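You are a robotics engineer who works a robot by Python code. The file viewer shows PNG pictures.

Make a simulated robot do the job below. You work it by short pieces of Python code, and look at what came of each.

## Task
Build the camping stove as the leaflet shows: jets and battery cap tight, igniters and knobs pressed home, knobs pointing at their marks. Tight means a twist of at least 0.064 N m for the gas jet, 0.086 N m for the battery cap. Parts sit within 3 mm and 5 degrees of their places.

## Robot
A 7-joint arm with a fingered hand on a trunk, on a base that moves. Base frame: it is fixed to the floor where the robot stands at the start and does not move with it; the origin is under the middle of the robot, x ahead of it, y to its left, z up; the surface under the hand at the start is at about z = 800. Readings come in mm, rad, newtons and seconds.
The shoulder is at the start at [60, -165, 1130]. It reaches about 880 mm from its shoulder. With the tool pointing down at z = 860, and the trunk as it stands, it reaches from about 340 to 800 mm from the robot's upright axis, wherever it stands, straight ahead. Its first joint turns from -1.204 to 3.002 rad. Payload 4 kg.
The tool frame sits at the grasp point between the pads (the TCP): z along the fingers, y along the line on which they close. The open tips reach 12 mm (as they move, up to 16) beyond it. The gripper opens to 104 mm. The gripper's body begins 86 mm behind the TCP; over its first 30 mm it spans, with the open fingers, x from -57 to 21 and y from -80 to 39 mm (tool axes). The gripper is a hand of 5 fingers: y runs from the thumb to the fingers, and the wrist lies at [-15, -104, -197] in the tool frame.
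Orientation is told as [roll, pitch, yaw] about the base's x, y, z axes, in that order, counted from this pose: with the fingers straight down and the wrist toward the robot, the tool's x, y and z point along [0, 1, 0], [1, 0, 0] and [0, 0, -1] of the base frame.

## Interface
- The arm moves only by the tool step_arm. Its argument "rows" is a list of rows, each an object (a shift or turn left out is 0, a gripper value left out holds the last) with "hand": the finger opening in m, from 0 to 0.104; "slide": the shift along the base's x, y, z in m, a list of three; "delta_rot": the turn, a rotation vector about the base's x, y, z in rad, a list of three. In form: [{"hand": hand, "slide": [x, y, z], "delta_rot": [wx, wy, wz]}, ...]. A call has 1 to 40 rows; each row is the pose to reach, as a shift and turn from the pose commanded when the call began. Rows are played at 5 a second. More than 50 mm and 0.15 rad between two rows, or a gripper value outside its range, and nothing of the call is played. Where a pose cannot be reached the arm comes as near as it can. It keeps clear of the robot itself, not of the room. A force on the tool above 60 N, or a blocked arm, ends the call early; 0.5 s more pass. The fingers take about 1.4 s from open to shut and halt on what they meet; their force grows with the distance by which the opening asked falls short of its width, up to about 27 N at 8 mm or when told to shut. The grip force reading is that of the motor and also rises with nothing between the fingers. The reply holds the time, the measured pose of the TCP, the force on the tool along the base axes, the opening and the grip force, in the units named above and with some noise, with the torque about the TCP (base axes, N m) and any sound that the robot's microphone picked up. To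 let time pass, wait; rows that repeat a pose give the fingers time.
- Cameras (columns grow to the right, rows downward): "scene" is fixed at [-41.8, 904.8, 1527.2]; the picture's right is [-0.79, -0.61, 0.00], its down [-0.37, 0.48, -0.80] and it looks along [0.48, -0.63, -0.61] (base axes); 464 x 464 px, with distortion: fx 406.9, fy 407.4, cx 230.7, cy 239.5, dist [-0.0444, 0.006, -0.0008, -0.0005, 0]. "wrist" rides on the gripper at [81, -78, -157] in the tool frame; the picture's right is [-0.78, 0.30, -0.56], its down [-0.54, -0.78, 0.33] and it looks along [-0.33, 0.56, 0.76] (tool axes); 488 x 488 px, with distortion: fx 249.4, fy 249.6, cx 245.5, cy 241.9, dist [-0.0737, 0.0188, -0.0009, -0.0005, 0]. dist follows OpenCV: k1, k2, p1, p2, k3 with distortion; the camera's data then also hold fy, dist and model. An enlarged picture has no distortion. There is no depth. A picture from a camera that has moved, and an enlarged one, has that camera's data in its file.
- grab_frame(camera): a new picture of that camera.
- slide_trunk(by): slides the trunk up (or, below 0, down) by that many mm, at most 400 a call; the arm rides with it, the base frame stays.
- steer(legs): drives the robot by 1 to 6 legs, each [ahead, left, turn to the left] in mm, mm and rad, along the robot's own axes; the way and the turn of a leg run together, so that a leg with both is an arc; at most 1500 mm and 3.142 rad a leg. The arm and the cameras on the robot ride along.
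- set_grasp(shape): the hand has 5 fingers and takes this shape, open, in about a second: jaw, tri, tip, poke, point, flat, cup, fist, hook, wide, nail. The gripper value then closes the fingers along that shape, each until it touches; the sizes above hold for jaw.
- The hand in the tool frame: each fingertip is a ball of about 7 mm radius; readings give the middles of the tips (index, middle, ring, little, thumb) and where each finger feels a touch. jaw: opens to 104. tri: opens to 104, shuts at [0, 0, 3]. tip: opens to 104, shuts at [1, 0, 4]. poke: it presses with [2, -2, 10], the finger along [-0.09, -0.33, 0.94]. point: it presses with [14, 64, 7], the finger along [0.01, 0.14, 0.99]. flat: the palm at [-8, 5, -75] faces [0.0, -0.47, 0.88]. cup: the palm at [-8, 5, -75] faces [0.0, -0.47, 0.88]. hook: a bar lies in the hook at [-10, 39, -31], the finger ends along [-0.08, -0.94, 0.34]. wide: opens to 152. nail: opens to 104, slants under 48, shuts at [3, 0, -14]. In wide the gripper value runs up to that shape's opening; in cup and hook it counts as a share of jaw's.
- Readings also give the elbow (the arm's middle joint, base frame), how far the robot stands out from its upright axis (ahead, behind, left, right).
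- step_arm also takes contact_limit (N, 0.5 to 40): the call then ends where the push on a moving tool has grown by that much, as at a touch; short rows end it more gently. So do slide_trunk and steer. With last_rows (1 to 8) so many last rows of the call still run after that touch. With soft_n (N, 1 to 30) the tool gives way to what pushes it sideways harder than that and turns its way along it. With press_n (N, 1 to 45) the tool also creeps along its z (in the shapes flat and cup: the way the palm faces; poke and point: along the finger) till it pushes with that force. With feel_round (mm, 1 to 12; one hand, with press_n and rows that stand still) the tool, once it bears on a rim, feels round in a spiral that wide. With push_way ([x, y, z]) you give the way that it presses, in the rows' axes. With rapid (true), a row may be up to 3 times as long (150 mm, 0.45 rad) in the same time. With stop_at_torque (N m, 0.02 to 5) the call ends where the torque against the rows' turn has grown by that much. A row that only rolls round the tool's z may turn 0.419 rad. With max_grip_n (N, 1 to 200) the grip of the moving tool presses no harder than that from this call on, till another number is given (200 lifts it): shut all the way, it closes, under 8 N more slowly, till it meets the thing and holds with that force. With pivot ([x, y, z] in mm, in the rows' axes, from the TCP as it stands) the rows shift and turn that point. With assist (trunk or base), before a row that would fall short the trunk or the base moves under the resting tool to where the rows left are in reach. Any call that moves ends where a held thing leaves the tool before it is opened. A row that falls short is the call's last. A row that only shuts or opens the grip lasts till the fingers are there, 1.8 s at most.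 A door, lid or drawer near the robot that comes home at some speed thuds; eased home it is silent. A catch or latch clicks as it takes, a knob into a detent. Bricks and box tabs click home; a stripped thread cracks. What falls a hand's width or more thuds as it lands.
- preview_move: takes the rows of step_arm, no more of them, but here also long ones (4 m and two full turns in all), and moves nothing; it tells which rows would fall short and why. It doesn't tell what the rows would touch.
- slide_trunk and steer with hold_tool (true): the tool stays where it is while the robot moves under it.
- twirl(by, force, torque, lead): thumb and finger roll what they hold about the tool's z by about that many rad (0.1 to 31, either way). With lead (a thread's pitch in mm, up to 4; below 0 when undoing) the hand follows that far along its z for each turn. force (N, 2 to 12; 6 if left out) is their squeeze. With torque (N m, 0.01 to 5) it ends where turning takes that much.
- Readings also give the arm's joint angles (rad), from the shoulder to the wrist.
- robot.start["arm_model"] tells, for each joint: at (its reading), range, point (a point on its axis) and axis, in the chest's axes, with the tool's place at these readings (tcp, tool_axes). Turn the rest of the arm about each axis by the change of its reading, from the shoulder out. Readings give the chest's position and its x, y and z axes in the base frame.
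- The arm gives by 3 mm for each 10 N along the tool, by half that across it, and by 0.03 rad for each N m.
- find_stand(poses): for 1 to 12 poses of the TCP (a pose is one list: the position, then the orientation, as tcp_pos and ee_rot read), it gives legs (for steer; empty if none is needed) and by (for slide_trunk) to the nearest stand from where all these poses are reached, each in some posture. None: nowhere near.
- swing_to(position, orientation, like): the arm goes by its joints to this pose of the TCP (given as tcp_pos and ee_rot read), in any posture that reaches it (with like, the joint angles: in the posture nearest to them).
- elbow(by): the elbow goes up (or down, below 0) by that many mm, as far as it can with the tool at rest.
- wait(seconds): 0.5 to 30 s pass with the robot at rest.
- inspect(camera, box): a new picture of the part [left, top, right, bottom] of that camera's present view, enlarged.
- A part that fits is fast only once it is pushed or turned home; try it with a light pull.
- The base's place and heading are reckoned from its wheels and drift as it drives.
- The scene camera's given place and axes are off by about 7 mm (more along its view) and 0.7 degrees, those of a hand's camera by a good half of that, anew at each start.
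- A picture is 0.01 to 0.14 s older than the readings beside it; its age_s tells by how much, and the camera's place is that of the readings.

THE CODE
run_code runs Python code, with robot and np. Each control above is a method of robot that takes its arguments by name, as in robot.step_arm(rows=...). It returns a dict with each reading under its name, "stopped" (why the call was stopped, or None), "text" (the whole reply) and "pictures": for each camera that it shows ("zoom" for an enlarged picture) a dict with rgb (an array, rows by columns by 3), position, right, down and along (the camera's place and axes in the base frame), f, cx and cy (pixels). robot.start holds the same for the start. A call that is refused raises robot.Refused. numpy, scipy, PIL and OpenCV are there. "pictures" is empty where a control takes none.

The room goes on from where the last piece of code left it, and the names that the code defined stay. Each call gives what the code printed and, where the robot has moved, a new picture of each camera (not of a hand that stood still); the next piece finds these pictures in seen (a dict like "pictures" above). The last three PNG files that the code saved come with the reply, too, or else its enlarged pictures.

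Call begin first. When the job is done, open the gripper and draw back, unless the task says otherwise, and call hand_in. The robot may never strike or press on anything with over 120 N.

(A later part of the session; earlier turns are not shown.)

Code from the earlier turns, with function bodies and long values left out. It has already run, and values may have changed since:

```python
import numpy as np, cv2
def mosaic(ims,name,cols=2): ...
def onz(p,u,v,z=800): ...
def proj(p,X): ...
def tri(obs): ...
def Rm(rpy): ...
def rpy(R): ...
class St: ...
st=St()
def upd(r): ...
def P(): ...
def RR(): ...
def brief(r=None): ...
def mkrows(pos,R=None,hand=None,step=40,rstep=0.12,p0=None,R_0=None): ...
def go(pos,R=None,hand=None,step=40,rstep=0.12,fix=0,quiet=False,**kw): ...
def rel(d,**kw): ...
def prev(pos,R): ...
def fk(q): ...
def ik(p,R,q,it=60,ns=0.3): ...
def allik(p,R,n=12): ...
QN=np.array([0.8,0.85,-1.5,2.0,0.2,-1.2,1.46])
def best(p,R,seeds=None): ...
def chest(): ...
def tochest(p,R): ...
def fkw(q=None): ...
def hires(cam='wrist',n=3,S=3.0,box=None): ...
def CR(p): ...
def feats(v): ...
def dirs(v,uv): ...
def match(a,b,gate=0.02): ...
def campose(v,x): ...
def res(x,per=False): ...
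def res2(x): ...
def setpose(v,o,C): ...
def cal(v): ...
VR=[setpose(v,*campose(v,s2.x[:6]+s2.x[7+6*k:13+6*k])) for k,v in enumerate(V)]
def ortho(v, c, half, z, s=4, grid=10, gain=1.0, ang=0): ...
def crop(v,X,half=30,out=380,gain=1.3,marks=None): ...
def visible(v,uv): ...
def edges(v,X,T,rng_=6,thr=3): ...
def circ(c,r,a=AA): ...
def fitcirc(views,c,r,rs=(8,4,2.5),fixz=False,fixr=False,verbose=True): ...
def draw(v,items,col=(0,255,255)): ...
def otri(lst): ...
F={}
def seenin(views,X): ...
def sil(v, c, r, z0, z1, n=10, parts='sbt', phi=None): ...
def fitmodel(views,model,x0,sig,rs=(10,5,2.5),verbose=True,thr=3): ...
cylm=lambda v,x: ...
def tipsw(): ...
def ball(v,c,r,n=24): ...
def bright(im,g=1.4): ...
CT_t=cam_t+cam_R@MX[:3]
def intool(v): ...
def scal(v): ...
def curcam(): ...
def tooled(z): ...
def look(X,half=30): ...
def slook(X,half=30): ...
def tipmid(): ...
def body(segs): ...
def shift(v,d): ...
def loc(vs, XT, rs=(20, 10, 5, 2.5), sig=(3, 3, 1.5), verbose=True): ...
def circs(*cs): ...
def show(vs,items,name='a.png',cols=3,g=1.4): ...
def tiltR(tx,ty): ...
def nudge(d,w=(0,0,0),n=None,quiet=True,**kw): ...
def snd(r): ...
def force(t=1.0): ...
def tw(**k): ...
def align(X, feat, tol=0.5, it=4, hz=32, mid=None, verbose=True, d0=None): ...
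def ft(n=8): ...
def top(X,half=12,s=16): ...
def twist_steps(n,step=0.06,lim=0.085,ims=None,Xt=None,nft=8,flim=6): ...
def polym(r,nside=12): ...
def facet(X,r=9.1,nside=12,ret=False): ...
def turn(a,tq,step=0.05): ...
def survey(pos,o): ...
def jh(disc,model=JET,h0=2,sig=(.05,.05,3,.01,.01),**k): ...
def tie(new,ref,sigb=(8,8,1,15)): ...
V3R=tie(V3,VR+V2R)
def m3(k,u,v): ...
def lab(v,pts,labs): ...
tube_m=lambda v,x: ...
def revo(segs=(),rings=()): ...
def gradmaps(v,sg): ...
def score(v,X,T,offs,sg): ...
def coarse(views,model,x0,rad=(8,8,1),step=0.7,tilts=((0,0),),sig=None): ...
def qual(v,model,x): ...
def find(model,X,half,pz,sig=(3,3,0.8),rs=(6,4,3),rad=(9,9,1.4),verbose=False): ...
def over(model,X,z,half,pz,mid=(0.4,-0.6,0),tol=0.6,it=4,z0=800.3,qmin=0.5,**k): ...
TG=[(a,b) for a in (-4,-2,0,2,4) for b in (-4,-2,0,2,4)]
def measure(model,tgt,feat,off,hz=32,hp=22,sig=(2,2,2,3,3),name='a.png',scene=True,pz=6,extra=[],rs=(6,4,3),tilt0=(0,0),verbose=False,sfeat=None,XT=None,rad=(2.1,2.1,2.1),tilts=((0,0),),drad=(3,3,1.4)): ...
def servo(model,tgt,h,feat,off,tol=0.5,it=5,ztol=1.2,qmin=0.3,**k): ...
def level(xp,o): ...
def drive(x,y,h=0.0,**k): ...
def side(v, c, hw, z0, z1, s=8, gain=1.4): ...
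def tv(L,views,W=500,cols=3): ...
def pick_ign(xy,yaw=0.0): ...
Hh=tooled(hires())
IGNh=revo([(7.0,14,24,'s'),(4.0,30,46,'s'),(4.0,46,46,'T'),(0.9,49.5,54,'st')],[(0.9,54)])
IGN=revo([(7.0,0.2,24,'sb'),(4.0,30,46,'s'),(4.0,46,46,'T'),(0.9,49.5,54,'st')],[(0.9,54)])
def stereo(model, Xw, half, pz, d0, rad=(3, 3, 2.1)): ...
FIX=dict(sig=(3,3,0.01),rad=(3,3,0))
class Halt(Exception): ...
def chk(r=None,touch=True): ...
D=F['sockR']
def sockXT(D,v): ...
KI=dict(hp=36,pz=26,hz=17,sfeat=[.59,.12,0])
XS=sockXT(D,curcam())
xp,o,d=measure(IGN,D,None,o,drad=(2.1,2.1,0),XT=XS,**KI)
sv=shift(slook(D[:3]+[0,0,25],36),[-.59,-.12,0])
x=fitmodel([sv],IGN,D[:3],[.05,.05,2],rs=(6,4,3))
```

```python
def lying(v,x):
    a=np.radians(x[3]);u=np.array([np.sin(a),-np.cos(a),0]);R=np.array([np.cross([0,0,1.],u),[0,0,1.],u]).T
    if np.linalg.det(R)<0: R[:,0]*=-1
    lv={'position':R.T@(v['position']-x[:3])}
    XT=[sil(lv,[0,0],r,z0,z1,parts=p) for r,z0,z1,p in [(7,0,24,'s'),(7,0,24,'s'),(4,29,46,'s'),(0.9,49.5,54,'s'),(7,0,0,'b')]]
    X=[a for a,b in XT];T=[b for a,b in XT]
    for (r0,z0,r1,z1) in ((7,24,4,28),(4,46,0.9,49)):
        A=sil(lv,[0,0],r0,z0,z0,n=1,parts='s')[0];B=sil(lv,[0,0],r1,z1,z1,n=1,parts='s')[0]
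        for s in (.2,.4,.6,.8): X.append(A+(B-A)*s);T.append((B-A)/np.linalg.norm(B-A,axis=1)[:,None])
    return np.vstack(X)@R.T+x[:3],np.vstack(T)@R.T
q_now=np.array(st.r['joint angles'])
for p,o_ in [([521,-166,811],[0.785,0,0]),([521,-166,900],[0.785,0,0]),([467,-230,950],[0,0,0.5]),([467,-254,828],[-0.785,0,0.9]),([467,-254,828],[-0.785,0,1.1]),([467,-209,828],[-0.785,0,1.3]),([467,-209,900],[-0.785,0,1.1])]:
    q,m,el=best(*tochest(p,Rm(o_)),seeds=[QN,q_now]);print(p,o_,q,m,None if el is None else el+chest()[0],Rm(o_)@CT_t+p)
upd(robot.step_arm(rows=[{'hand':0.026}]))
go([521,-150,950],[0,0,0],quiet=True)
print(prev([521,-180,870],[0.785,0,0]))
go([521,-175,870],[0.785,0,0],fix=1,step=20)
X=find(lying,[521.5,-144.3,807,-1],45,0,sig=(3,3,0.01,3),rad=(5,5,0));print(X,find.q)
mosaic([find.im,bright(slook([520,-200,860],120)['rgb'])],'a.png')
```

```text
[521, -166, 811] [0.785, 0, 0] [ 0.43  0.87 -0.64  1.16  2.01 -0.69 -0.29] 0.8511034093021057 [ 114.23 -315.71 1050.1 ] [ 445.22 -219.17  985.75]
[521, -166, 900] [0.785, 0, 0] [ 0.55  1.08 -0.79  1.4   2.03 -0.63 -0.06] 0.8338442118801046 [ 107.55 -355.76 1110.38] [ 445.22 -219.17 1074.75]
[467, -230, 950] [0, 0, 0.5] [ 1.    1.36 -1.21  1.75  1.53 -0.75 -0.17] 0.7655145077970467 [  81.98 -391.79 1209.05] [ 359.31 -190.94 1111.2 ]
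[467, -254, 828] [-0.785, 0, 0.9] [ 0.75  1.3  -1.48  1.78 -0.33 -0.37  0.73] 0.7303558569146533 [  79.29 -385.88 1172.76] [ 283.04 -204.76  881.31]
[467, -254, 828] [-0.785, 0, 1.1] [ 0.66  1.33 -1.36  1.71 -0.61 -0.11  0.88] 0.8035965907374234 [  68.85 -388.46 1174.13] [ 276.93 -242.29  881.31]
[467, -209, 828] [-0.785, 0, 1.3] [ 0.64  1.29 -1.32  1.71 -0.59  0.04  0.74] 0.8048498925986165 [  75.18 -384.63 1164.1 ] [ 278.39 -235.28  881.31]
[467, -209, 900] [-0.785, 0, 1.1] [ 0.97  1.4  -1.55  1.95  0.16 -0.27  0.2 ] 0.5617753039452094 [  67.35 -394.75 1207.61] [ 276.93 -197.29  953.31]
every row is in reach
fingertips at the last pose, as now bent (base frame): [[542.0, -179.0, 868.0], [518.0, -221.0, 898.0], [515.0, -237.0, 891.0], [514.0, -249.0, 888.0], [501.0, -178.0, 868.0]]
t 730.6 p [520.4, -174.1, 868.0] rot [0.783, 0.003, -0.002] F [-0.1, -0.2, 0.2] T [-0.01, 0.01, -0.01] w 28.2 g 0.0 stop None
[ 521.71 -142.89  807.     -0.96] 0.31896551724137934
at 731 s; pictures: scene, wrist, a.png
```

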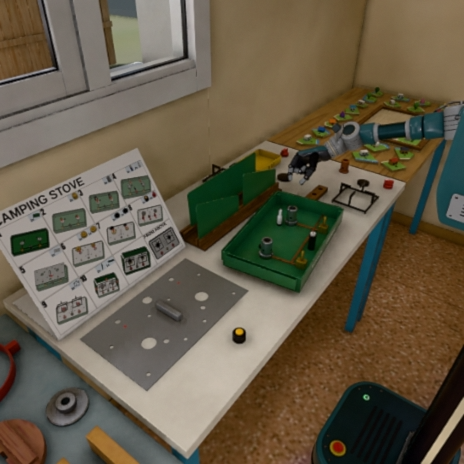

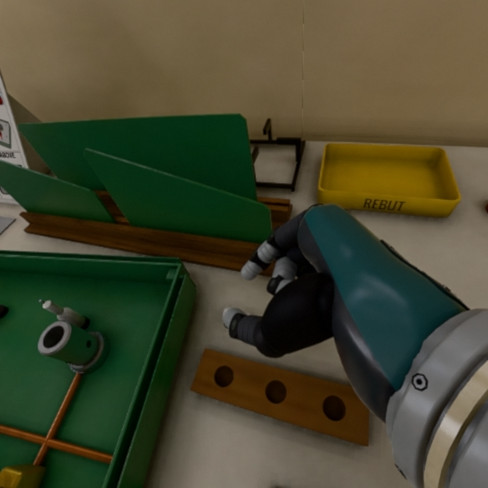

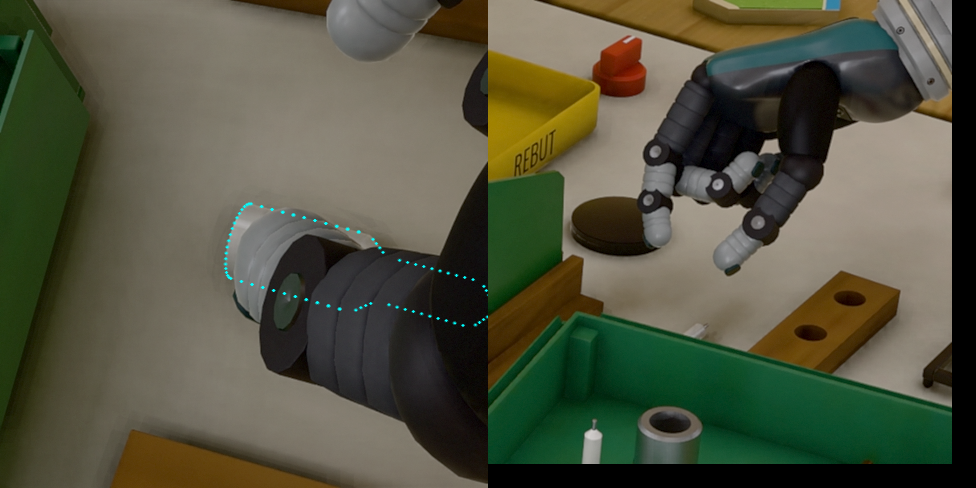

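```python
go([521.5,-165,830],[0.785,0,0],step=8,contact_limit=4);go([521.5,-165,828],[0.785,0,0],fix=1)
X=find(lambda v,x:lying(v,x),[521.5,-143.5,807,-1],50,0,sig=(3,3,0.01,3),rad=(4,4,0));print(X,find.q)
print(st.r['fingertips'])
mosaic([find.im,bright(slook([520,-200,830],80)['rgb'])],'a.png')
```

```text
t 733.1 p [520.5, -163.9, 831.1] rot [0.793, -0.003, -0.002] F [-0.2, -0.2, 0.3] T [0.0, -0.02, 0.01] w 28.2 g 0.0 stop None
t 734.4 p [520.8, -165.0, 829.6] rot [0.781, -0.002, -0.001] F [-0.8, -0.2, -0.6] T [-0.01, -0.03, 0.03] w 28.2 g 0.0 stop None
[ 521.82 -144.33  807.     -0.94] 0.5948275862068966
[[0.0, 19.9, 2.8], [-9.9, -4.3, -47.9], [-24.8, -6.2, -54.5], [-35.4, -7.5, -61.4], [-0.3, -21.4, 3.1]]
at 735 s; pictures: scene, wrist, a.png
```

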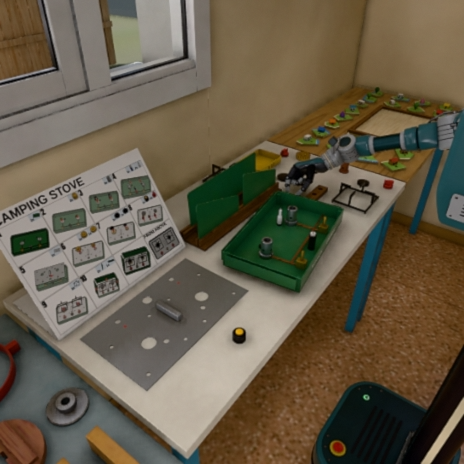

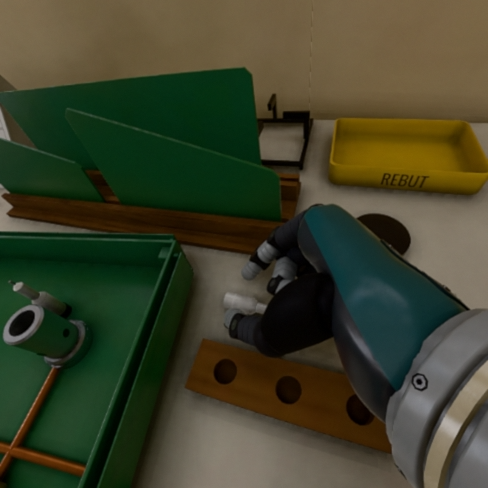

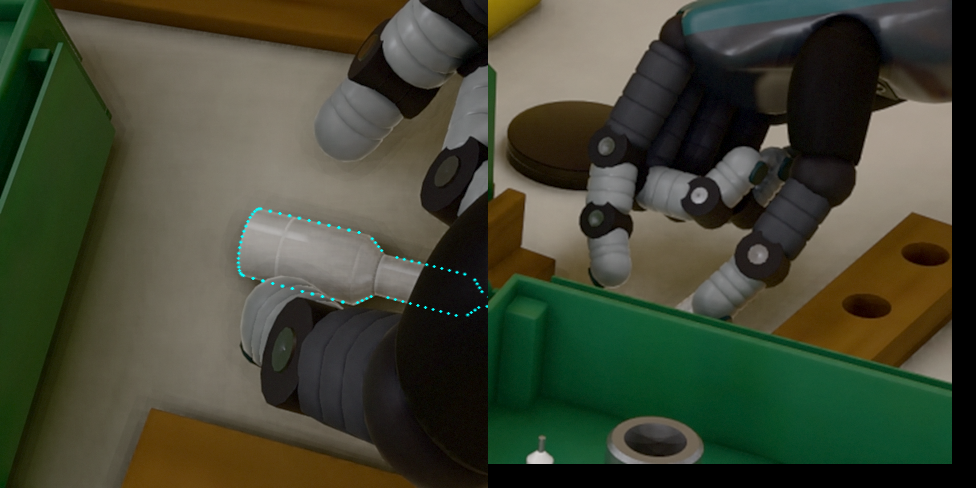

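```python
go([522.1,-166.1,818],[0.785,0,0],step=4,contact_limit=3)
r=nudge([0,0,-11],n=11,contact_limit=2,quiet=False);print(force(),P(),st.r.get('touch'),tipsw())
X=find(lying,np.r_[X[:2],tipsw()[:,2].min()-0.3,X[3]],45,0,sig=(3,3,0.01,3),rad=(3,3,0));print(X,find.q,'tipmid',tipmid())
mosaic([find.im,bright(slook([520,-200,830],80)['rgb'])],'a.png')
```

```text
t 736.0 p [520.1, -165.6, 817.6] rot [0.784, 0.002, 0.007] F [0.7, 0.6, 0.0] T [0.02, -0.01, 0.02] w 28.2 g 0.1 stop None
t 738.0 p [520.7, -165.4, 812.0] rot [0.784, 0.003, 0.007] F [0.5, -0.5, 0.1] T [0.04, -0.01, -0.02] w 25.1 g 7.2 stop stopped in row 7: the force on the tool changed by as much as was asked; the commanded pose now lies on the row's line, as far along as the tool got
[-0.08  0.16 -0.02] [ 520.8 -163.7  811.9] None [[ 540.87 -161.02  808.87]
 [ 500.18 -162.01  809.84]]
[ 520.36 -143.78  808.57    0.17] 0.6982758620689655 tipmid [ 520.53 -161.51  809.35]
at 739 s; pictures: scene, wrist, a.png
```

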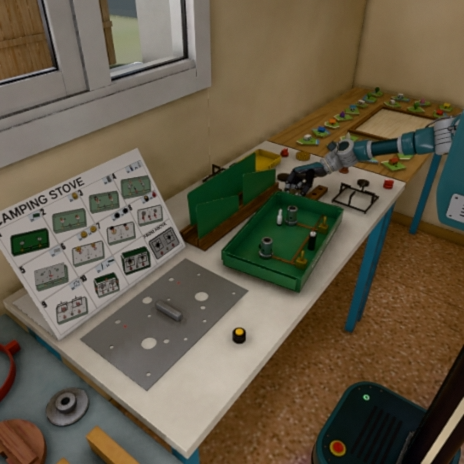

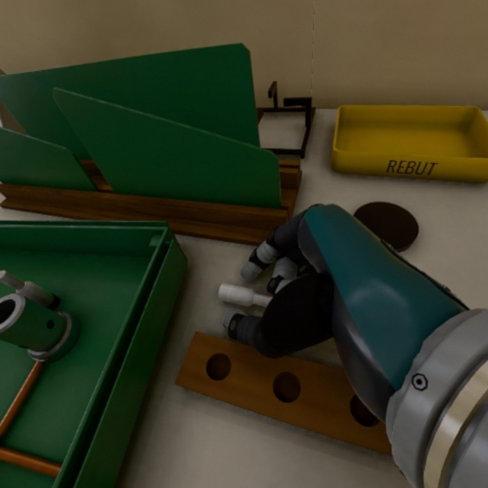

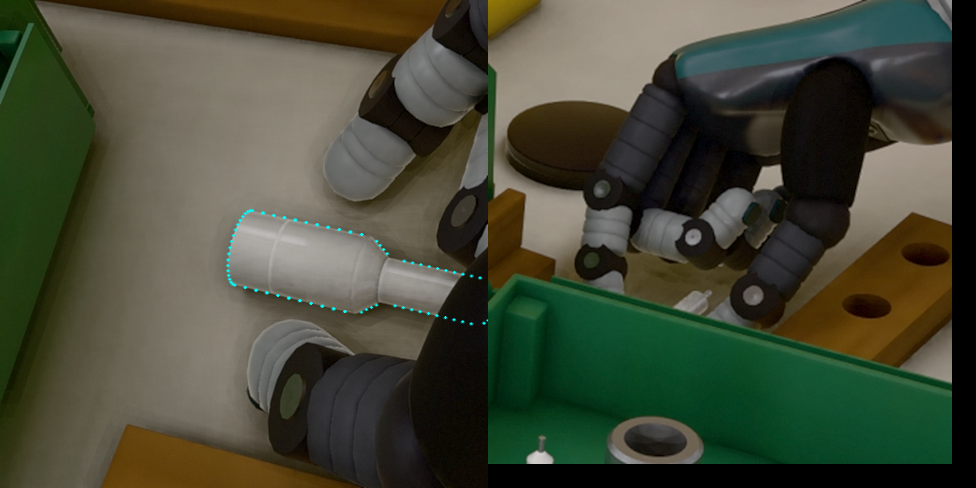

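```python
upd(robot.step_arm(rows=[{'hand':0.02}]));r=upd(robot.step_arm(rows=[{'hand':0.0}]*2,max_grip_n=7));force(1.5);print(st.r.get('touch'),st.r['gripper_force'],st.r['width'],st.r['mean force'])
im0=bright(look(P(),35)['rgb'])
nudge([0,0,4],n=2,quiet=False);force(1.5);print(st.r.get('touch'),st.r['fingertips'],st.r['gripper_force'],st.r['width'],st.r['mean force'])
mosaic([im0,bright(look(P(),35)['rgb'])],'a.png',3)
```

```text
[[-0.9, 6.6, 4.8], None, None, None, [-0.4, -7.0, 5.7]] 5.1 9.7 [0.12, -0.4, 0.74]
t 744.0 p [520.6, -167.0, 817.2] rot [0.784, 0.003, 0.006] F [0.2, -0.5, 0.0] T [0.02, -0.02, -0.03] w 9.7 g 4.9 stop None
[[-0.9, 6.3, 5.6], None, None, None, [-0.8, -6.3, 4.7]] [[1.5, 11.7, 3.2], [-8.4, -3.0, -55.0], [-24.5, -5.0, -62.8], [-36.3, -6.1, -68.6], [0.1, -12.3, 3.3]] 4.7 9.7 [-0.19, 0.1, -0.21]
at 746 s; pictures: scene, wrist, a.png
```

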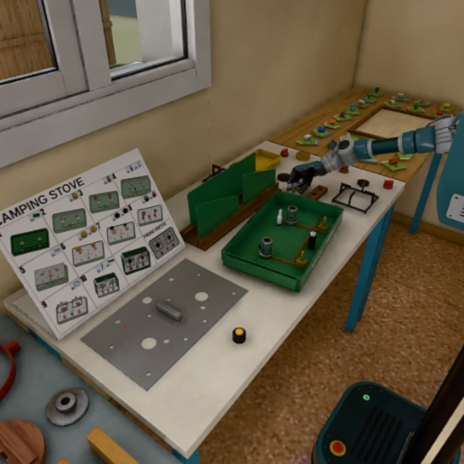

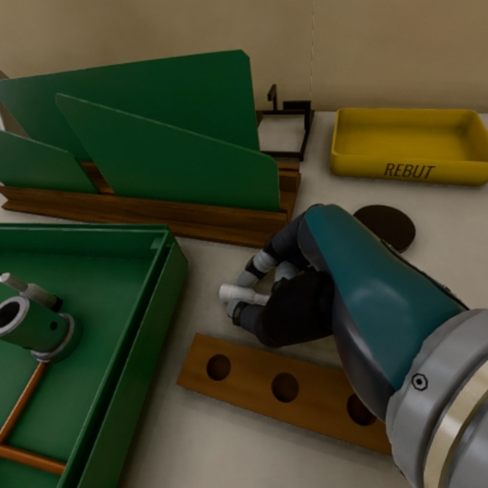

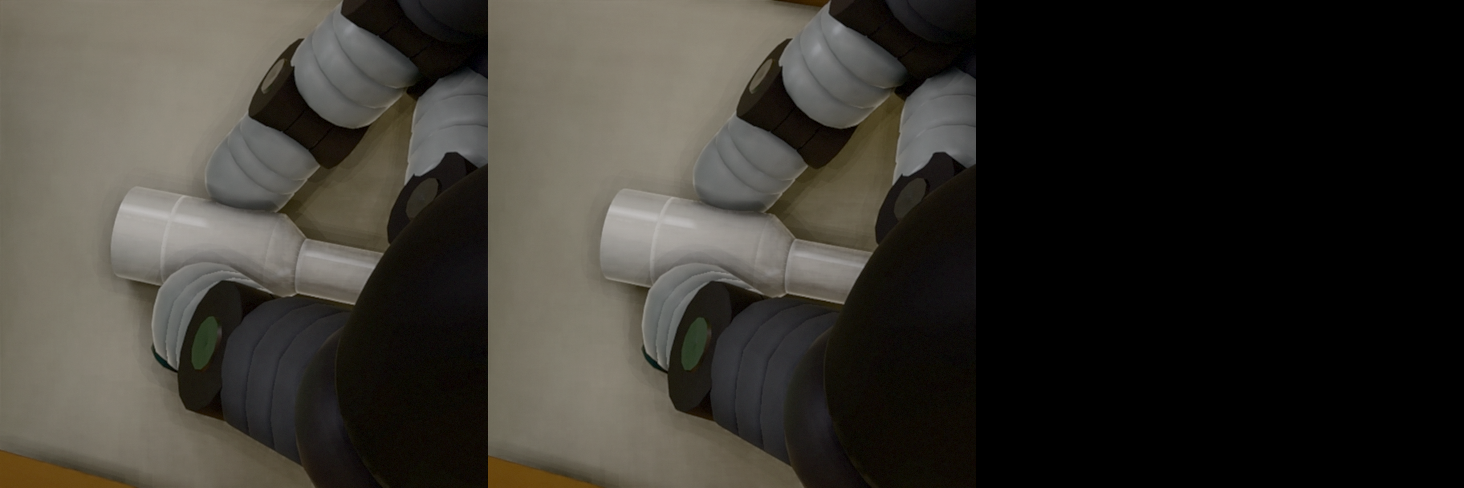

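```python
def inhand(x0,sig=(3,3,3,3)):
    v=look(P(),35);x=fitmodel([v],lying,x0,sig,rs=(8,4,3,2),verbose=False);return x,qual(v,lying,x),v
x0=coarse([look(P(),35)],lying,np.r_[tipmid()+[0,18,-2],0],(3,3,0))
for i in range(4):
    x,q,v=inhand(x0);print(RR().T@(x[:3]-P()),x[3],q,x[:3]-tipmid(),st.r.get('touch'),st.r['gripper_force'],st.r['width']);upd(robot.wait(seconds=4))
show([v],[lying(v,x)[0]])
```

```text
[10.59 -0.24 17.68] 2.5770182932071197 0.5 [-0.05 17.12 -3.3 ] [[-0.9, 6.3, 5.6], None, None, None, [-0.8, -6.3, 4.7]] 4.7 9.7
[10.86 -0.22 17.61] 1.6904982592400233 0.5172413793103449 [ 0.49 17.52 -3.67] [[-1.7, 5.8, 5.3], None, None, None, [-0.7, -7.6, 4.5]] 4.9 10.4
[10.68 -0.27 17.82] 1.980110038378042 0.5431034482758621 [ 0.05 17.18 -3.23] [[-0.6, 5.7, 5.4], None, None, None, [-1.1, -7.5, 5.0]] 5.5 9.6
[10.6  -0.44 18.09] 2.103245966626608 0.5 [-0.12 17.31 -3.48] [[-1.2, 6.4, 4.5], None, None, None, [-1.1, -7.1, 5.2]] 5.3 8.7
at 762 s; pictures: scene, wrist, a.png
```

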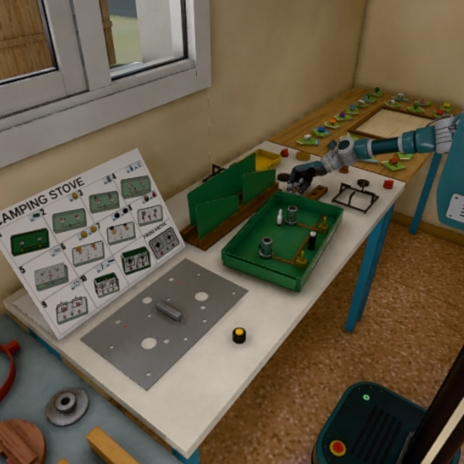

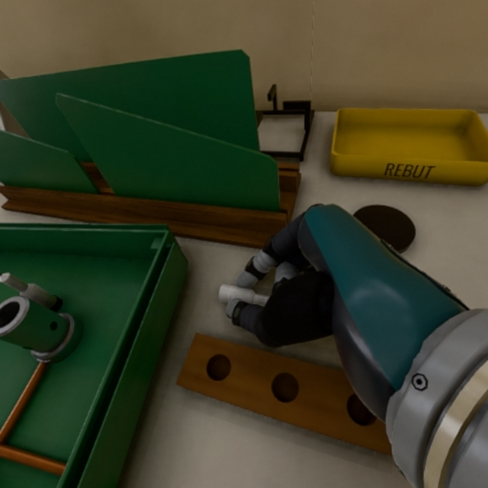

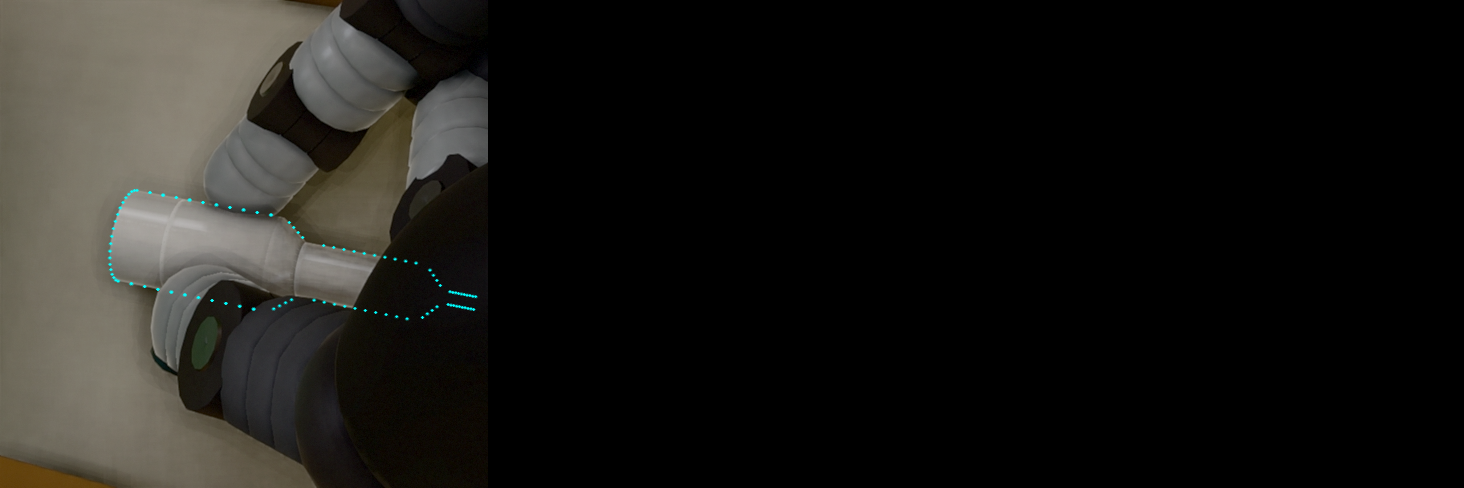

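```python
chk(nudge([0,0,30],n=6));chk(go([480,-215,905],[0.785,0,0],step=15,quiet=True))
tgt=[467,-230,905];print(prev(tgt,[-0.785,0,0.9]).split('\n')[0])
chk(go(tgt,[0,0,0.45],rstep=0.06));print(st.r['joint angles'])
chk(go(tgt,[-0.785,0,0.9],rstep=0.06));print(st.r['joint angles'],st.r['elbow'])
holes=[fitcirc([VR[8],V3R[4],V3R[3],Hh],[465.9,-164.6,816.5],8.3,rs=(5,3)) for i in range(1)]
hv=[Hh,slook([467,-230,816],50)]
H3=fitcirc([hv[1]],[467.9,-254.2,816.5],8.3,rs=(8,5,3),fixz=True);H2=fitcirc([hv[1]],[467.0,-209.3,816.5],8.3,rs=(8,5,3),fixz=True)
mosaic([bright(look(P(),50)['rgb']),bright(slook(P(),50)['rgb'])],'a.png')
```

```text
every row is in reach
t 768.3 p [468.2, -232.6, 904.0] rot [0.002, 0.001, 0.447] F [-0.3, 0.1, -0.1] T [0.0, 0.01, -0.02] w 8.9 g 5.3 stop None
    ['touch: [[-0.3, 5.5, 4.8], -, -, -, [-1.0, -7.2, 5.1]]']
[0.731, 1.306, -1.005, 1.724, 1.382, -0.712, -0.087]
t 771.9 p [464.5, -227.3, 905.0] rot [-0.784, 0.004, 0.897] F [0.9, -0.2, 0.3] T [0.03, -0.01, -0.01] w 8.9 g 4.5 stop None
    ['touch: [[-0.9, 6.8, 4.1], -, -, -, [-1.4, -7.4, 5.0]]']
[0.466, 1.365, -0.979, 2.011, 0.194, -0.518, 0.185] [51.9, -393.5, 1175.8]
[ 465.52 -164.9   817.82    8.34] n 110 med 0.19
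[ 468.12 -254.03  816.5     8.45] n 50 med 0.05
[ 467.42 -209.1   816.5     8.46] n 50 med 0.03
at 772 s; pictures: scene, wrist, a.png
```

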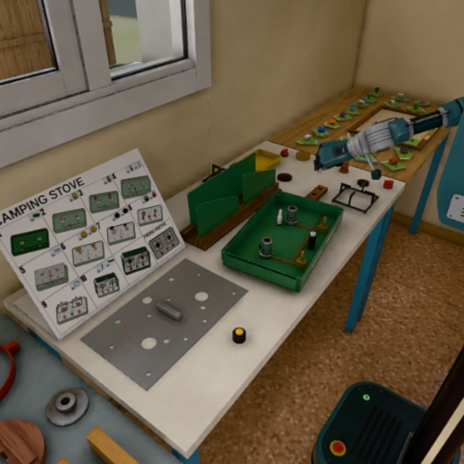

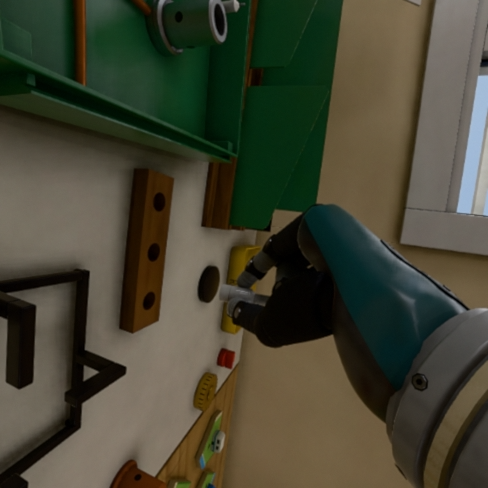

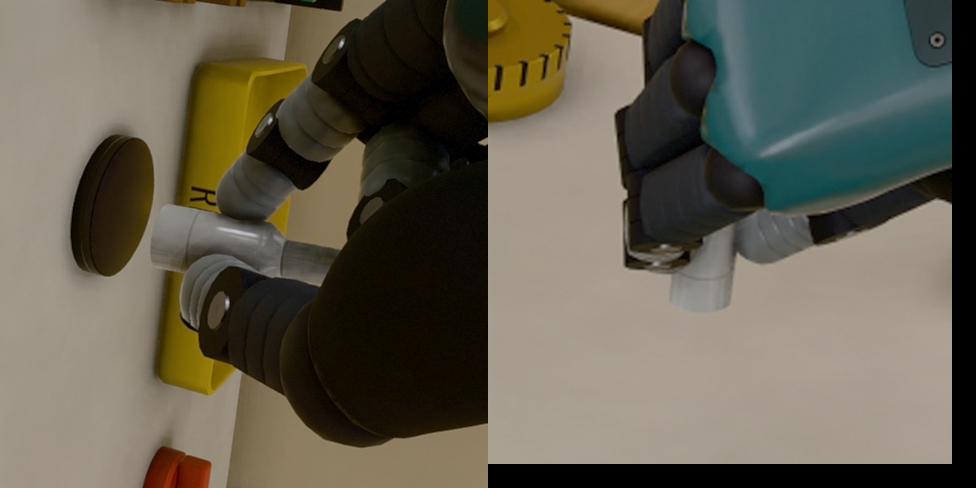

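```python
IGNl=revo([(7.0,0.2,24,'sb'),(7.0,0.2,12,'s'),(4.0,29,38,'s'),(7.0,8.6,8.6,'b')])
off=np.array([10.6,-0.4,18.0]);Rp=Rm([-0.785,0,0.9])
chk(go(np.r_[H3[:2],845]-Rp@off,Rp,step=10,contact_limit=4));chk(go(np.r_[H3[:2],840]-Rp@off,Rp,fix=1))
KH=dict(hp=28,pz=14,hz=24,sfeat=[0,0,0])
st.d=np.array([0,0,0.])
xp,o,d=measure(IGNl,H3,[H3],off,rad=(4,4,3),tilts=TG,drad=(5,5,1.4),sig=(2,2,2,5,5),**KH)
```

```text
t 774.1 p [467.2, -251.8, 864.1] rot [-0.783, 0.004, 0.896] F [-0.4, -0.1, 0.3] T [0.0, 0.0, 0.02] w 8.9 g 5.1 stop None
    ['touch: [[-1.5, 6.3, 5.5], -, -, -, [-0.3, -7.2, 5.1]]']
t 775.4 p [465.9, -251.1, 859.9] rot [-0.781, -0.002, 0.901] F [0.1, -0.4, -0.4] T [-0.01, -0.01, 0.0] w 8.9 g 5.3 stop None
    ['touch: [[-0.2, 5.8, 5.7], -, -, -, [-0.7, -7.2, 5.1]]']
  part - target [ 3.21  0.17 23.92] tilt [1.97 1.02] in tool [10.42  0.   18.99] d [-0.61 -0.95 -1.34] F [0.07, -0.17, -0.32] q [1.   0.73 0.57]
at 776 s; pictures: scene, wrist, a.png
```

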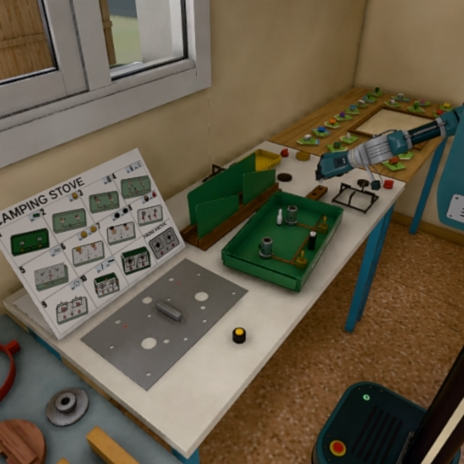

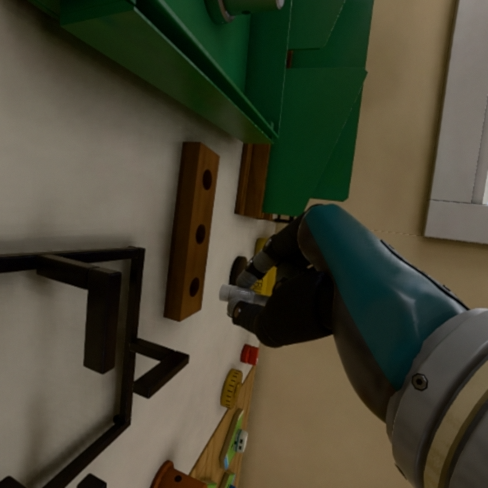

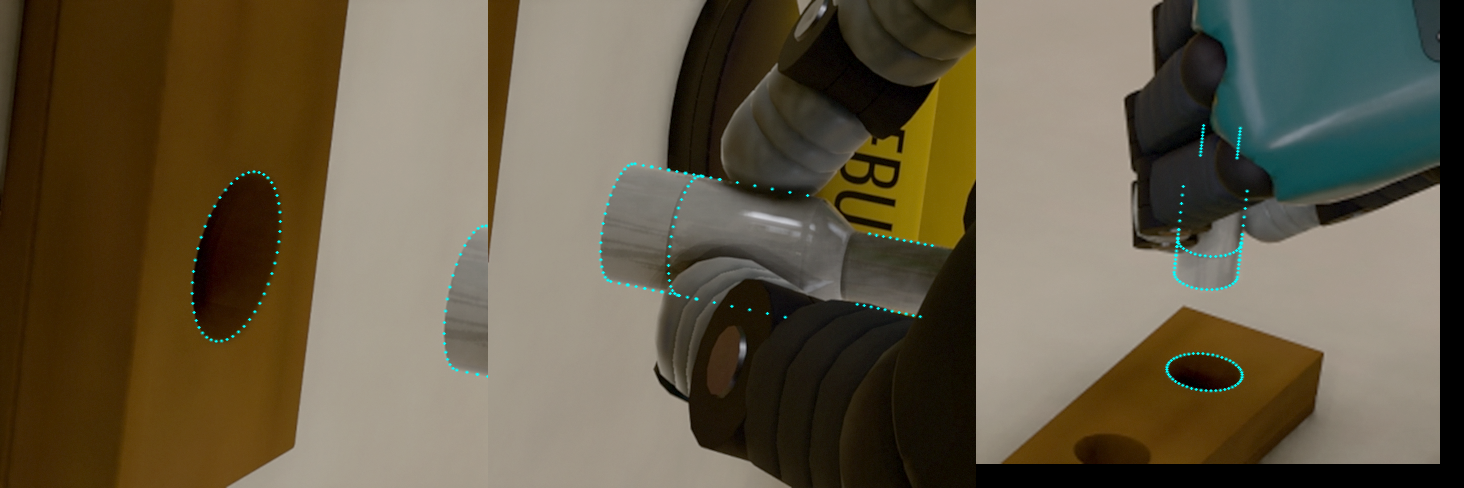

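```python
level(xp,o)
xp,o=servo(IGNl,H3,10,[H3],o,tol=1,drad=(2.1,2.1,1.4),**KH)
xp,o=servo(IGNl,H3,2.5,[H3],o,tol=0.6,drad=(2.1,2.1,1.4),it=6,**KH)
r=nudge([0,0,-12],n=12,contact_limit=2,quiet=False)
xp,o,d=measure(IGNl,H3,[H3],o,drad=(2.1,2.1,1.4),**KH);print(st.r.get('touch'))
```

```text
part - target [ 3.13 -0.29 23.28] tilt [-0.82  0.5 ] in tool [10.49 -0.21 18.5 ] d [-1.62 -0.42 -0.6 ] F [-0.31, -0.13, -0.17] q [0.98 0.71 0.6 ]
  part - target [ 0.17  0.34 10.86] tilt [ 0.92 -0.18] in tool [10.88 -0.37 17.98] d [-2.81 -1.37 -0.11] F [0.25, 0.21, -0.01] q [0.98 0.69 0.72]
  part - target [ 0.21 -0.08 10.85] tilt [0.63 0.43] in tool [10.87 -0.74 17.82] d [-3.16 -1.17  0.01] F [-0.02, 0.05, -0.5] q [0.98 0.66 0.69]
  part - target [-0.4  -0.08  2.23] tilt [1.37 0.45] in tool [11.87 -1.8  15.64] d [-4.59  0.09  0.51] F [-0.14, -0.12, 0.0] q [0.71 0.65 0.67]
t 783.2 p [461.8, -251.0, 827.4] rot [-0.795, -0.032, 0.899] F [-0.3, -0.2, 0.0] T [0.02, -0.02, -0.02] w 10.9 g 6.1 stop stopped in row 12: the force on the tool changed by as much as was asked; the commanded pose now lies on the row's line, as far along as the tool got
  part - target [ 3.72  0.48 -8.96] tilt [0.43 0.37] in tool [11.53 -1.39 15.79] d [-7.69  0.14  1.05] F [0.27, -0.55, 0.08] q [0.52 0.49 0.33]
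[[-0.9, 6.3, 5.4], None, None, None, [0.1, -7.7, 4.6]]
at 784 s; pictures: scene, wrist, a.png
```

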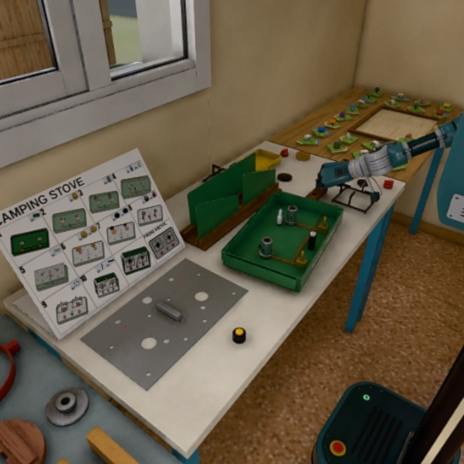

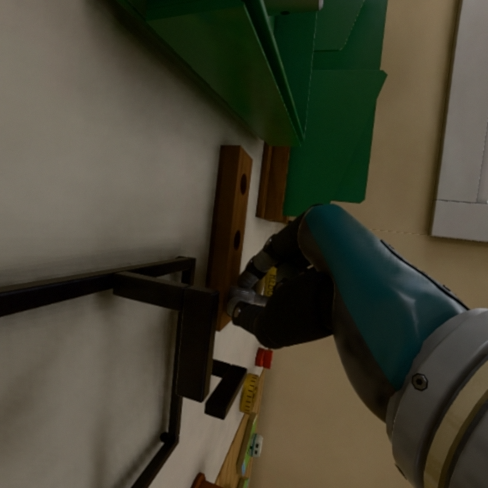

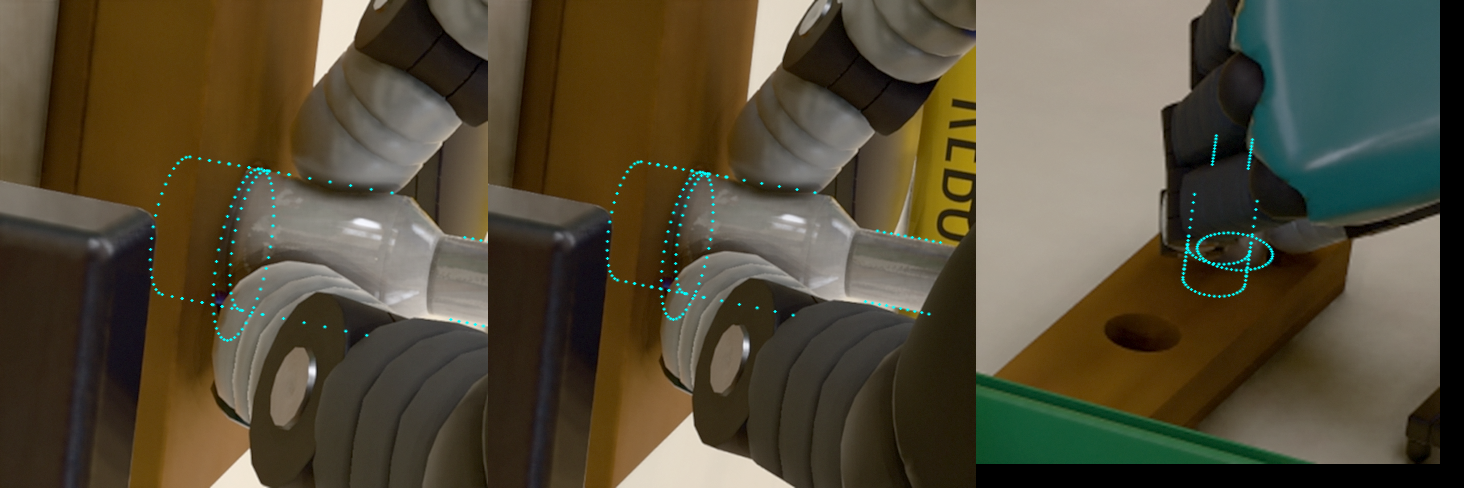

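```python
nudge([0,0,1],n=1)
r=upd(robot.step_arm(rows=[{'hand':0.016},{'hand':0.022},{'hand':0.028}]));snd(r)
nudge(RR()@np.array([0,0,-45])+[0,0,10],n=8);rel([0,0,70],quiet=True)
go([455,-240,935],[0,0,0.3],rstep=0.1,quiet=True);go([467,-254,890],[0,0,0],fix=1)
sv=slook([468,-254,830],35);xi=fitmodel([sv],IGNh,[468.1,-254,804],[1,1,2],rs=(8,4,3,2.5))
upd(robot.step_arm(rows=[{'hand':0.021}]*2))
X=find(IGNh,[467,-254.5,804],25,36,sig=(3,3,0.01),rad=(7,7,0));print(X,find.q,st.r['width'])
mosaic([draw(sv,[IGNh(sv,xi)[0]]),find.im],'a.png')
```

```text
t 793.5 p [469.2, -254.5, 889.7] rot [0.002, 0.002, -0.006] F [0.3, 0.3, -0.5] T [-0.01, 0.01, 0.03] w 28.4 g 0.0 stop None
[ 467.18 -254.35  803.65] n 142 med 0.29
[ 465.71 -253.9   804.  ] 0.9324324324324325 20.5
at 796 s; pictures: scene, wrist, a.png
```

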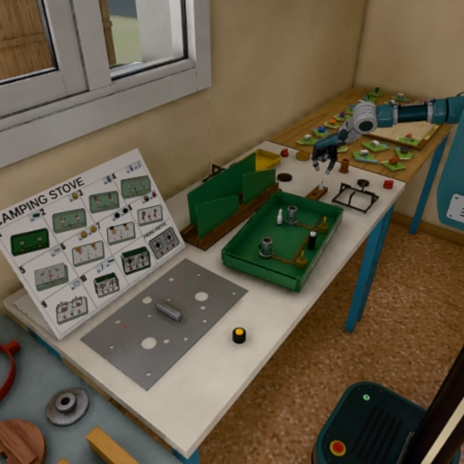

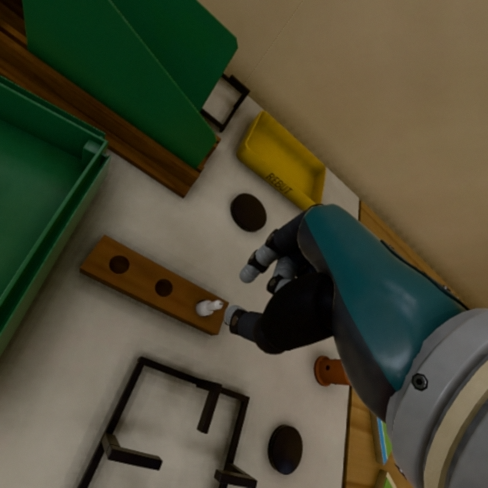

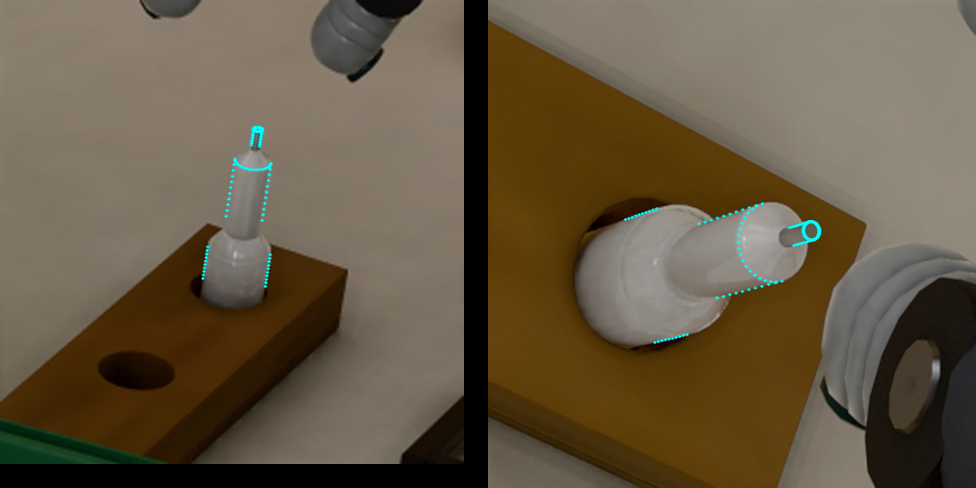

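```python
upd(robot.step_arm(rows=[{'hand':0.025}]*2))
X=over(IGNh,X,66,25,36,z0=804,tol=1,qmin=0.4,**FIX)
X=over(IGNh,X,32,25,36,z0=804,tol=1,qmin=0.35,**FIX)
r=nudge([0,0,-12],n=12,contact_limit=2,quiet=False);print(force(),P(),st.r.get('touch'))
zc=P()[2];tc=st.r.get('touch');zt_=zc-(max(t[2] for t in tc if t) if tc else 10.5);print('holder top',zt_)
nudge([0,0,2.5],n=2);
for i in range(4):
    X=find(IGNh,np.r_[X[:2],zt_-12.5],25,36,**FIX);e=RR().T@(X-P())-[0.4,-0.6,24.5];print(X,find.q,e)
    if abs(e[0])<0.8 and abs(e[1])<1.3 and abs(e[2])<1: break
    nudge(RR()@e)
upd(robot.step_arm(rows=[{'hand':0.02}]));r=upd(robot.step_arm(rows=[{'hand':0.0}]*2,max_grip_n=7));force(1.5);print(st.r.get('touch'),st.r['gripper_force'],st.r['width'],st.r['mean force'])
im0=bright(look(P(),30)['rgb'])
nudge([0,0,6],n=3,quiet=False);force(1.5);print(st.r.get('touch'),st.r['gripper_force'],st.r['width'],st.r['mean force'])
mosaic([im0,bright(look(P(),30)['rgb']),bright(slook(P(),35)['rgb'])],'a.png',3)
```

```text
part [ 465.71 -253.93  804.  ] q 0.96 e [ -2.69   0.17 -19.6 ]
  part [ 465.25 -254.06  804.  ] q 0.82 e [1.14 0.24 0.5 ]
  part [ 465.46 -252.67  804.  ] q 0.92 e [-0.64  0.62  0.1 ]
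  part [ 465.43 -252.74  804.  ] q 0.89 e [ -0.57   0.66 -33.8 ]
  part [ 464.71 -253.03  804.  ] q 0.87 e [0.71 0.77 0.2 ]
  part [ 466.91 -254.84  804.  ] q 0.90 e [ 0.51 -1.15 -2.2 ]
  part [ 466.32 -254.24  804.  ] q 0.88 e [-1.48  1.06  1.5 ]
t 806.5 p [468.5, -255.4, 826.9] rot [0.003, 0.005, -0.003] F [0.8, -0.1, 1.1] T [0.04, 0.07, 0.0] w 24.5 g 0.0 stop stopped in row 11: the force on the tool changed by as much as was asked; the commanded pose now lies on the row's line, as far along as the tool got
[-0.14 -0.11  0.65] [ 468.5 -255.5  826.8] [None, None, None, None, [-1.0, -19.6, 10.6]]
holder top 816.1999999999999
[ 465.02 -253.78  803.7 ] 0.8918918918918919 [ 0.34 -2.31 -0.89]
[ 464.52 -254.22  803.7 ] 0.9054054054054054 [ 1.4  -0.77 -0.19]
[ 466.05 -253.41  803.7 ] 0.8851351351351351 [-0.99  1.08  1.8 ]
[ 466.3  -254.55  803.7 ] 0.8918918918918919 [-0.93  0.33  1.  ]
[[-5.5, 16.2, 11.2], None, None, None, [-5.9, -17.8, 12.0]] 7.0 11.7 [1.03, -1.02, 1.01]
t 817.1 p [466.2, -254.4, 832.5] rot [0.002, 0.001, -0.005] F [-0.8, -0.2, 0.8] T [-0.01, -0.02, 0.0] w 12.3 g 3.0 stop None
[[2.0, 7.3, 2.9], None, None, None, [1.0, -7.1, 2.4]] 3.2 12.3 [0.16, -0.16, -0.35]
at 819 s; pictures: scene, wrist, a.png
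```

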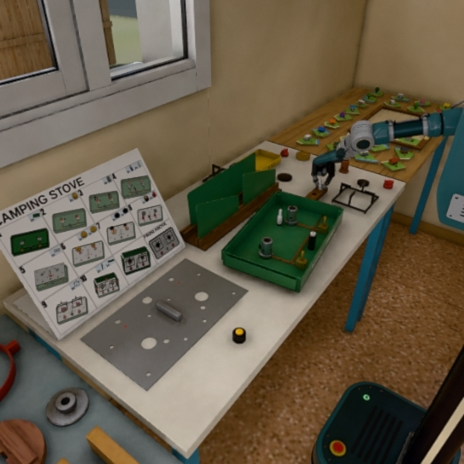

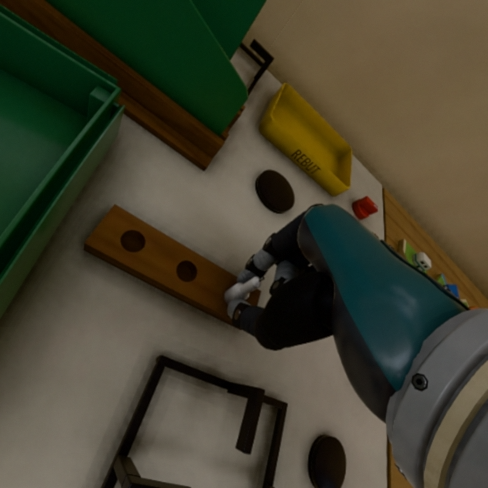

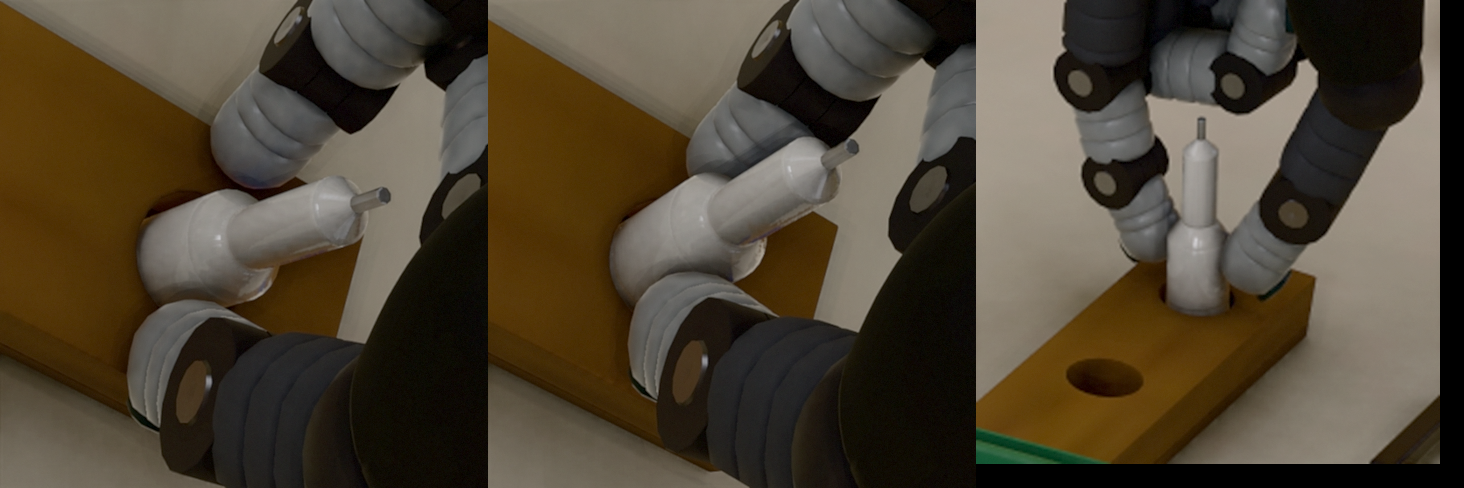

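```python
nudge([0,0,-2.5],n=2,quiet=False)
r=upd(robot.step_arm(rows=[{'hand':0.018},{'hand':0.024},{'hand':0.024}]));force(1);print(P(),st.r.get('touch'))
for i in range(6):
    X=find(IGNh,np.r_[X[:2],803.7],25,36,**FIX);e=RR().T@(X-P())-[0.4,-0.6,25.5];print(X,find.q,e,P(),st.r.get('touch'))
    if abs(e[0])<1.0 and abs(e[1])<1.5 and abs(e[2])<0.8: break
    nudge(RR()@e*0.8)
upd(robot.step_arm(rows=[{'hand':0.02}]));r=upd(robot.step_arm(rows=[{'hand':0.0}]*2,max_grip_n=7));force(1.5);print(st.r.get('touch'),st.r['gripper_force'],st.r['width'],st.r['mean force'])
im0=bright(look(P(),30)['rgb'])
nudge([0,0,6],n=3,quiet=False);force(1.5);print(st.r.get('touch'),st.r['gripper_force'],st.r['width'],st.r['mean force'])
mosaic([im0,bright(look(P(),30)['rgb']),bright(slook(P(),35)['rgb'])],'a.png',3)
```

```text
t 819.2 p [466.4, -255.1, 829.9] rot [0.002, 0.001, -0.005] F [0.4, -0.4, 0.2] T [-0.01, 0.01, -0.01] w 12.3 g 3.4 stop None
[ 466.2 -254.9  829.7] None
[ 465.32 -255.38  803.7 ] 0.8513513513513513 [-0.94 -0.25  0.5 ] [ 466.2 -254.9  829.7] None
[[0.7, 5.8, 3.8], None, None, None, [-1.5, -6.7, 2.5]] 6.9 7.8 [0.11, 0.03, 0.14]
t 827.2 p [466.1, -255.7, 835.5] rot [0.002, 0.001, -0.005] F [-0.1, -0.4, 0.6] T [-0.02, 0.0, -0.01] w 7.8 g 7.3 stop None
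[[-0.3, 5.5, 4.3], None, None, None, [-0.1, -6.5, 2.7]] 7.1 7.8 [-0.21, 0.26, -0.33]
at 829 s; pictures: scene, wrist, a.png
```

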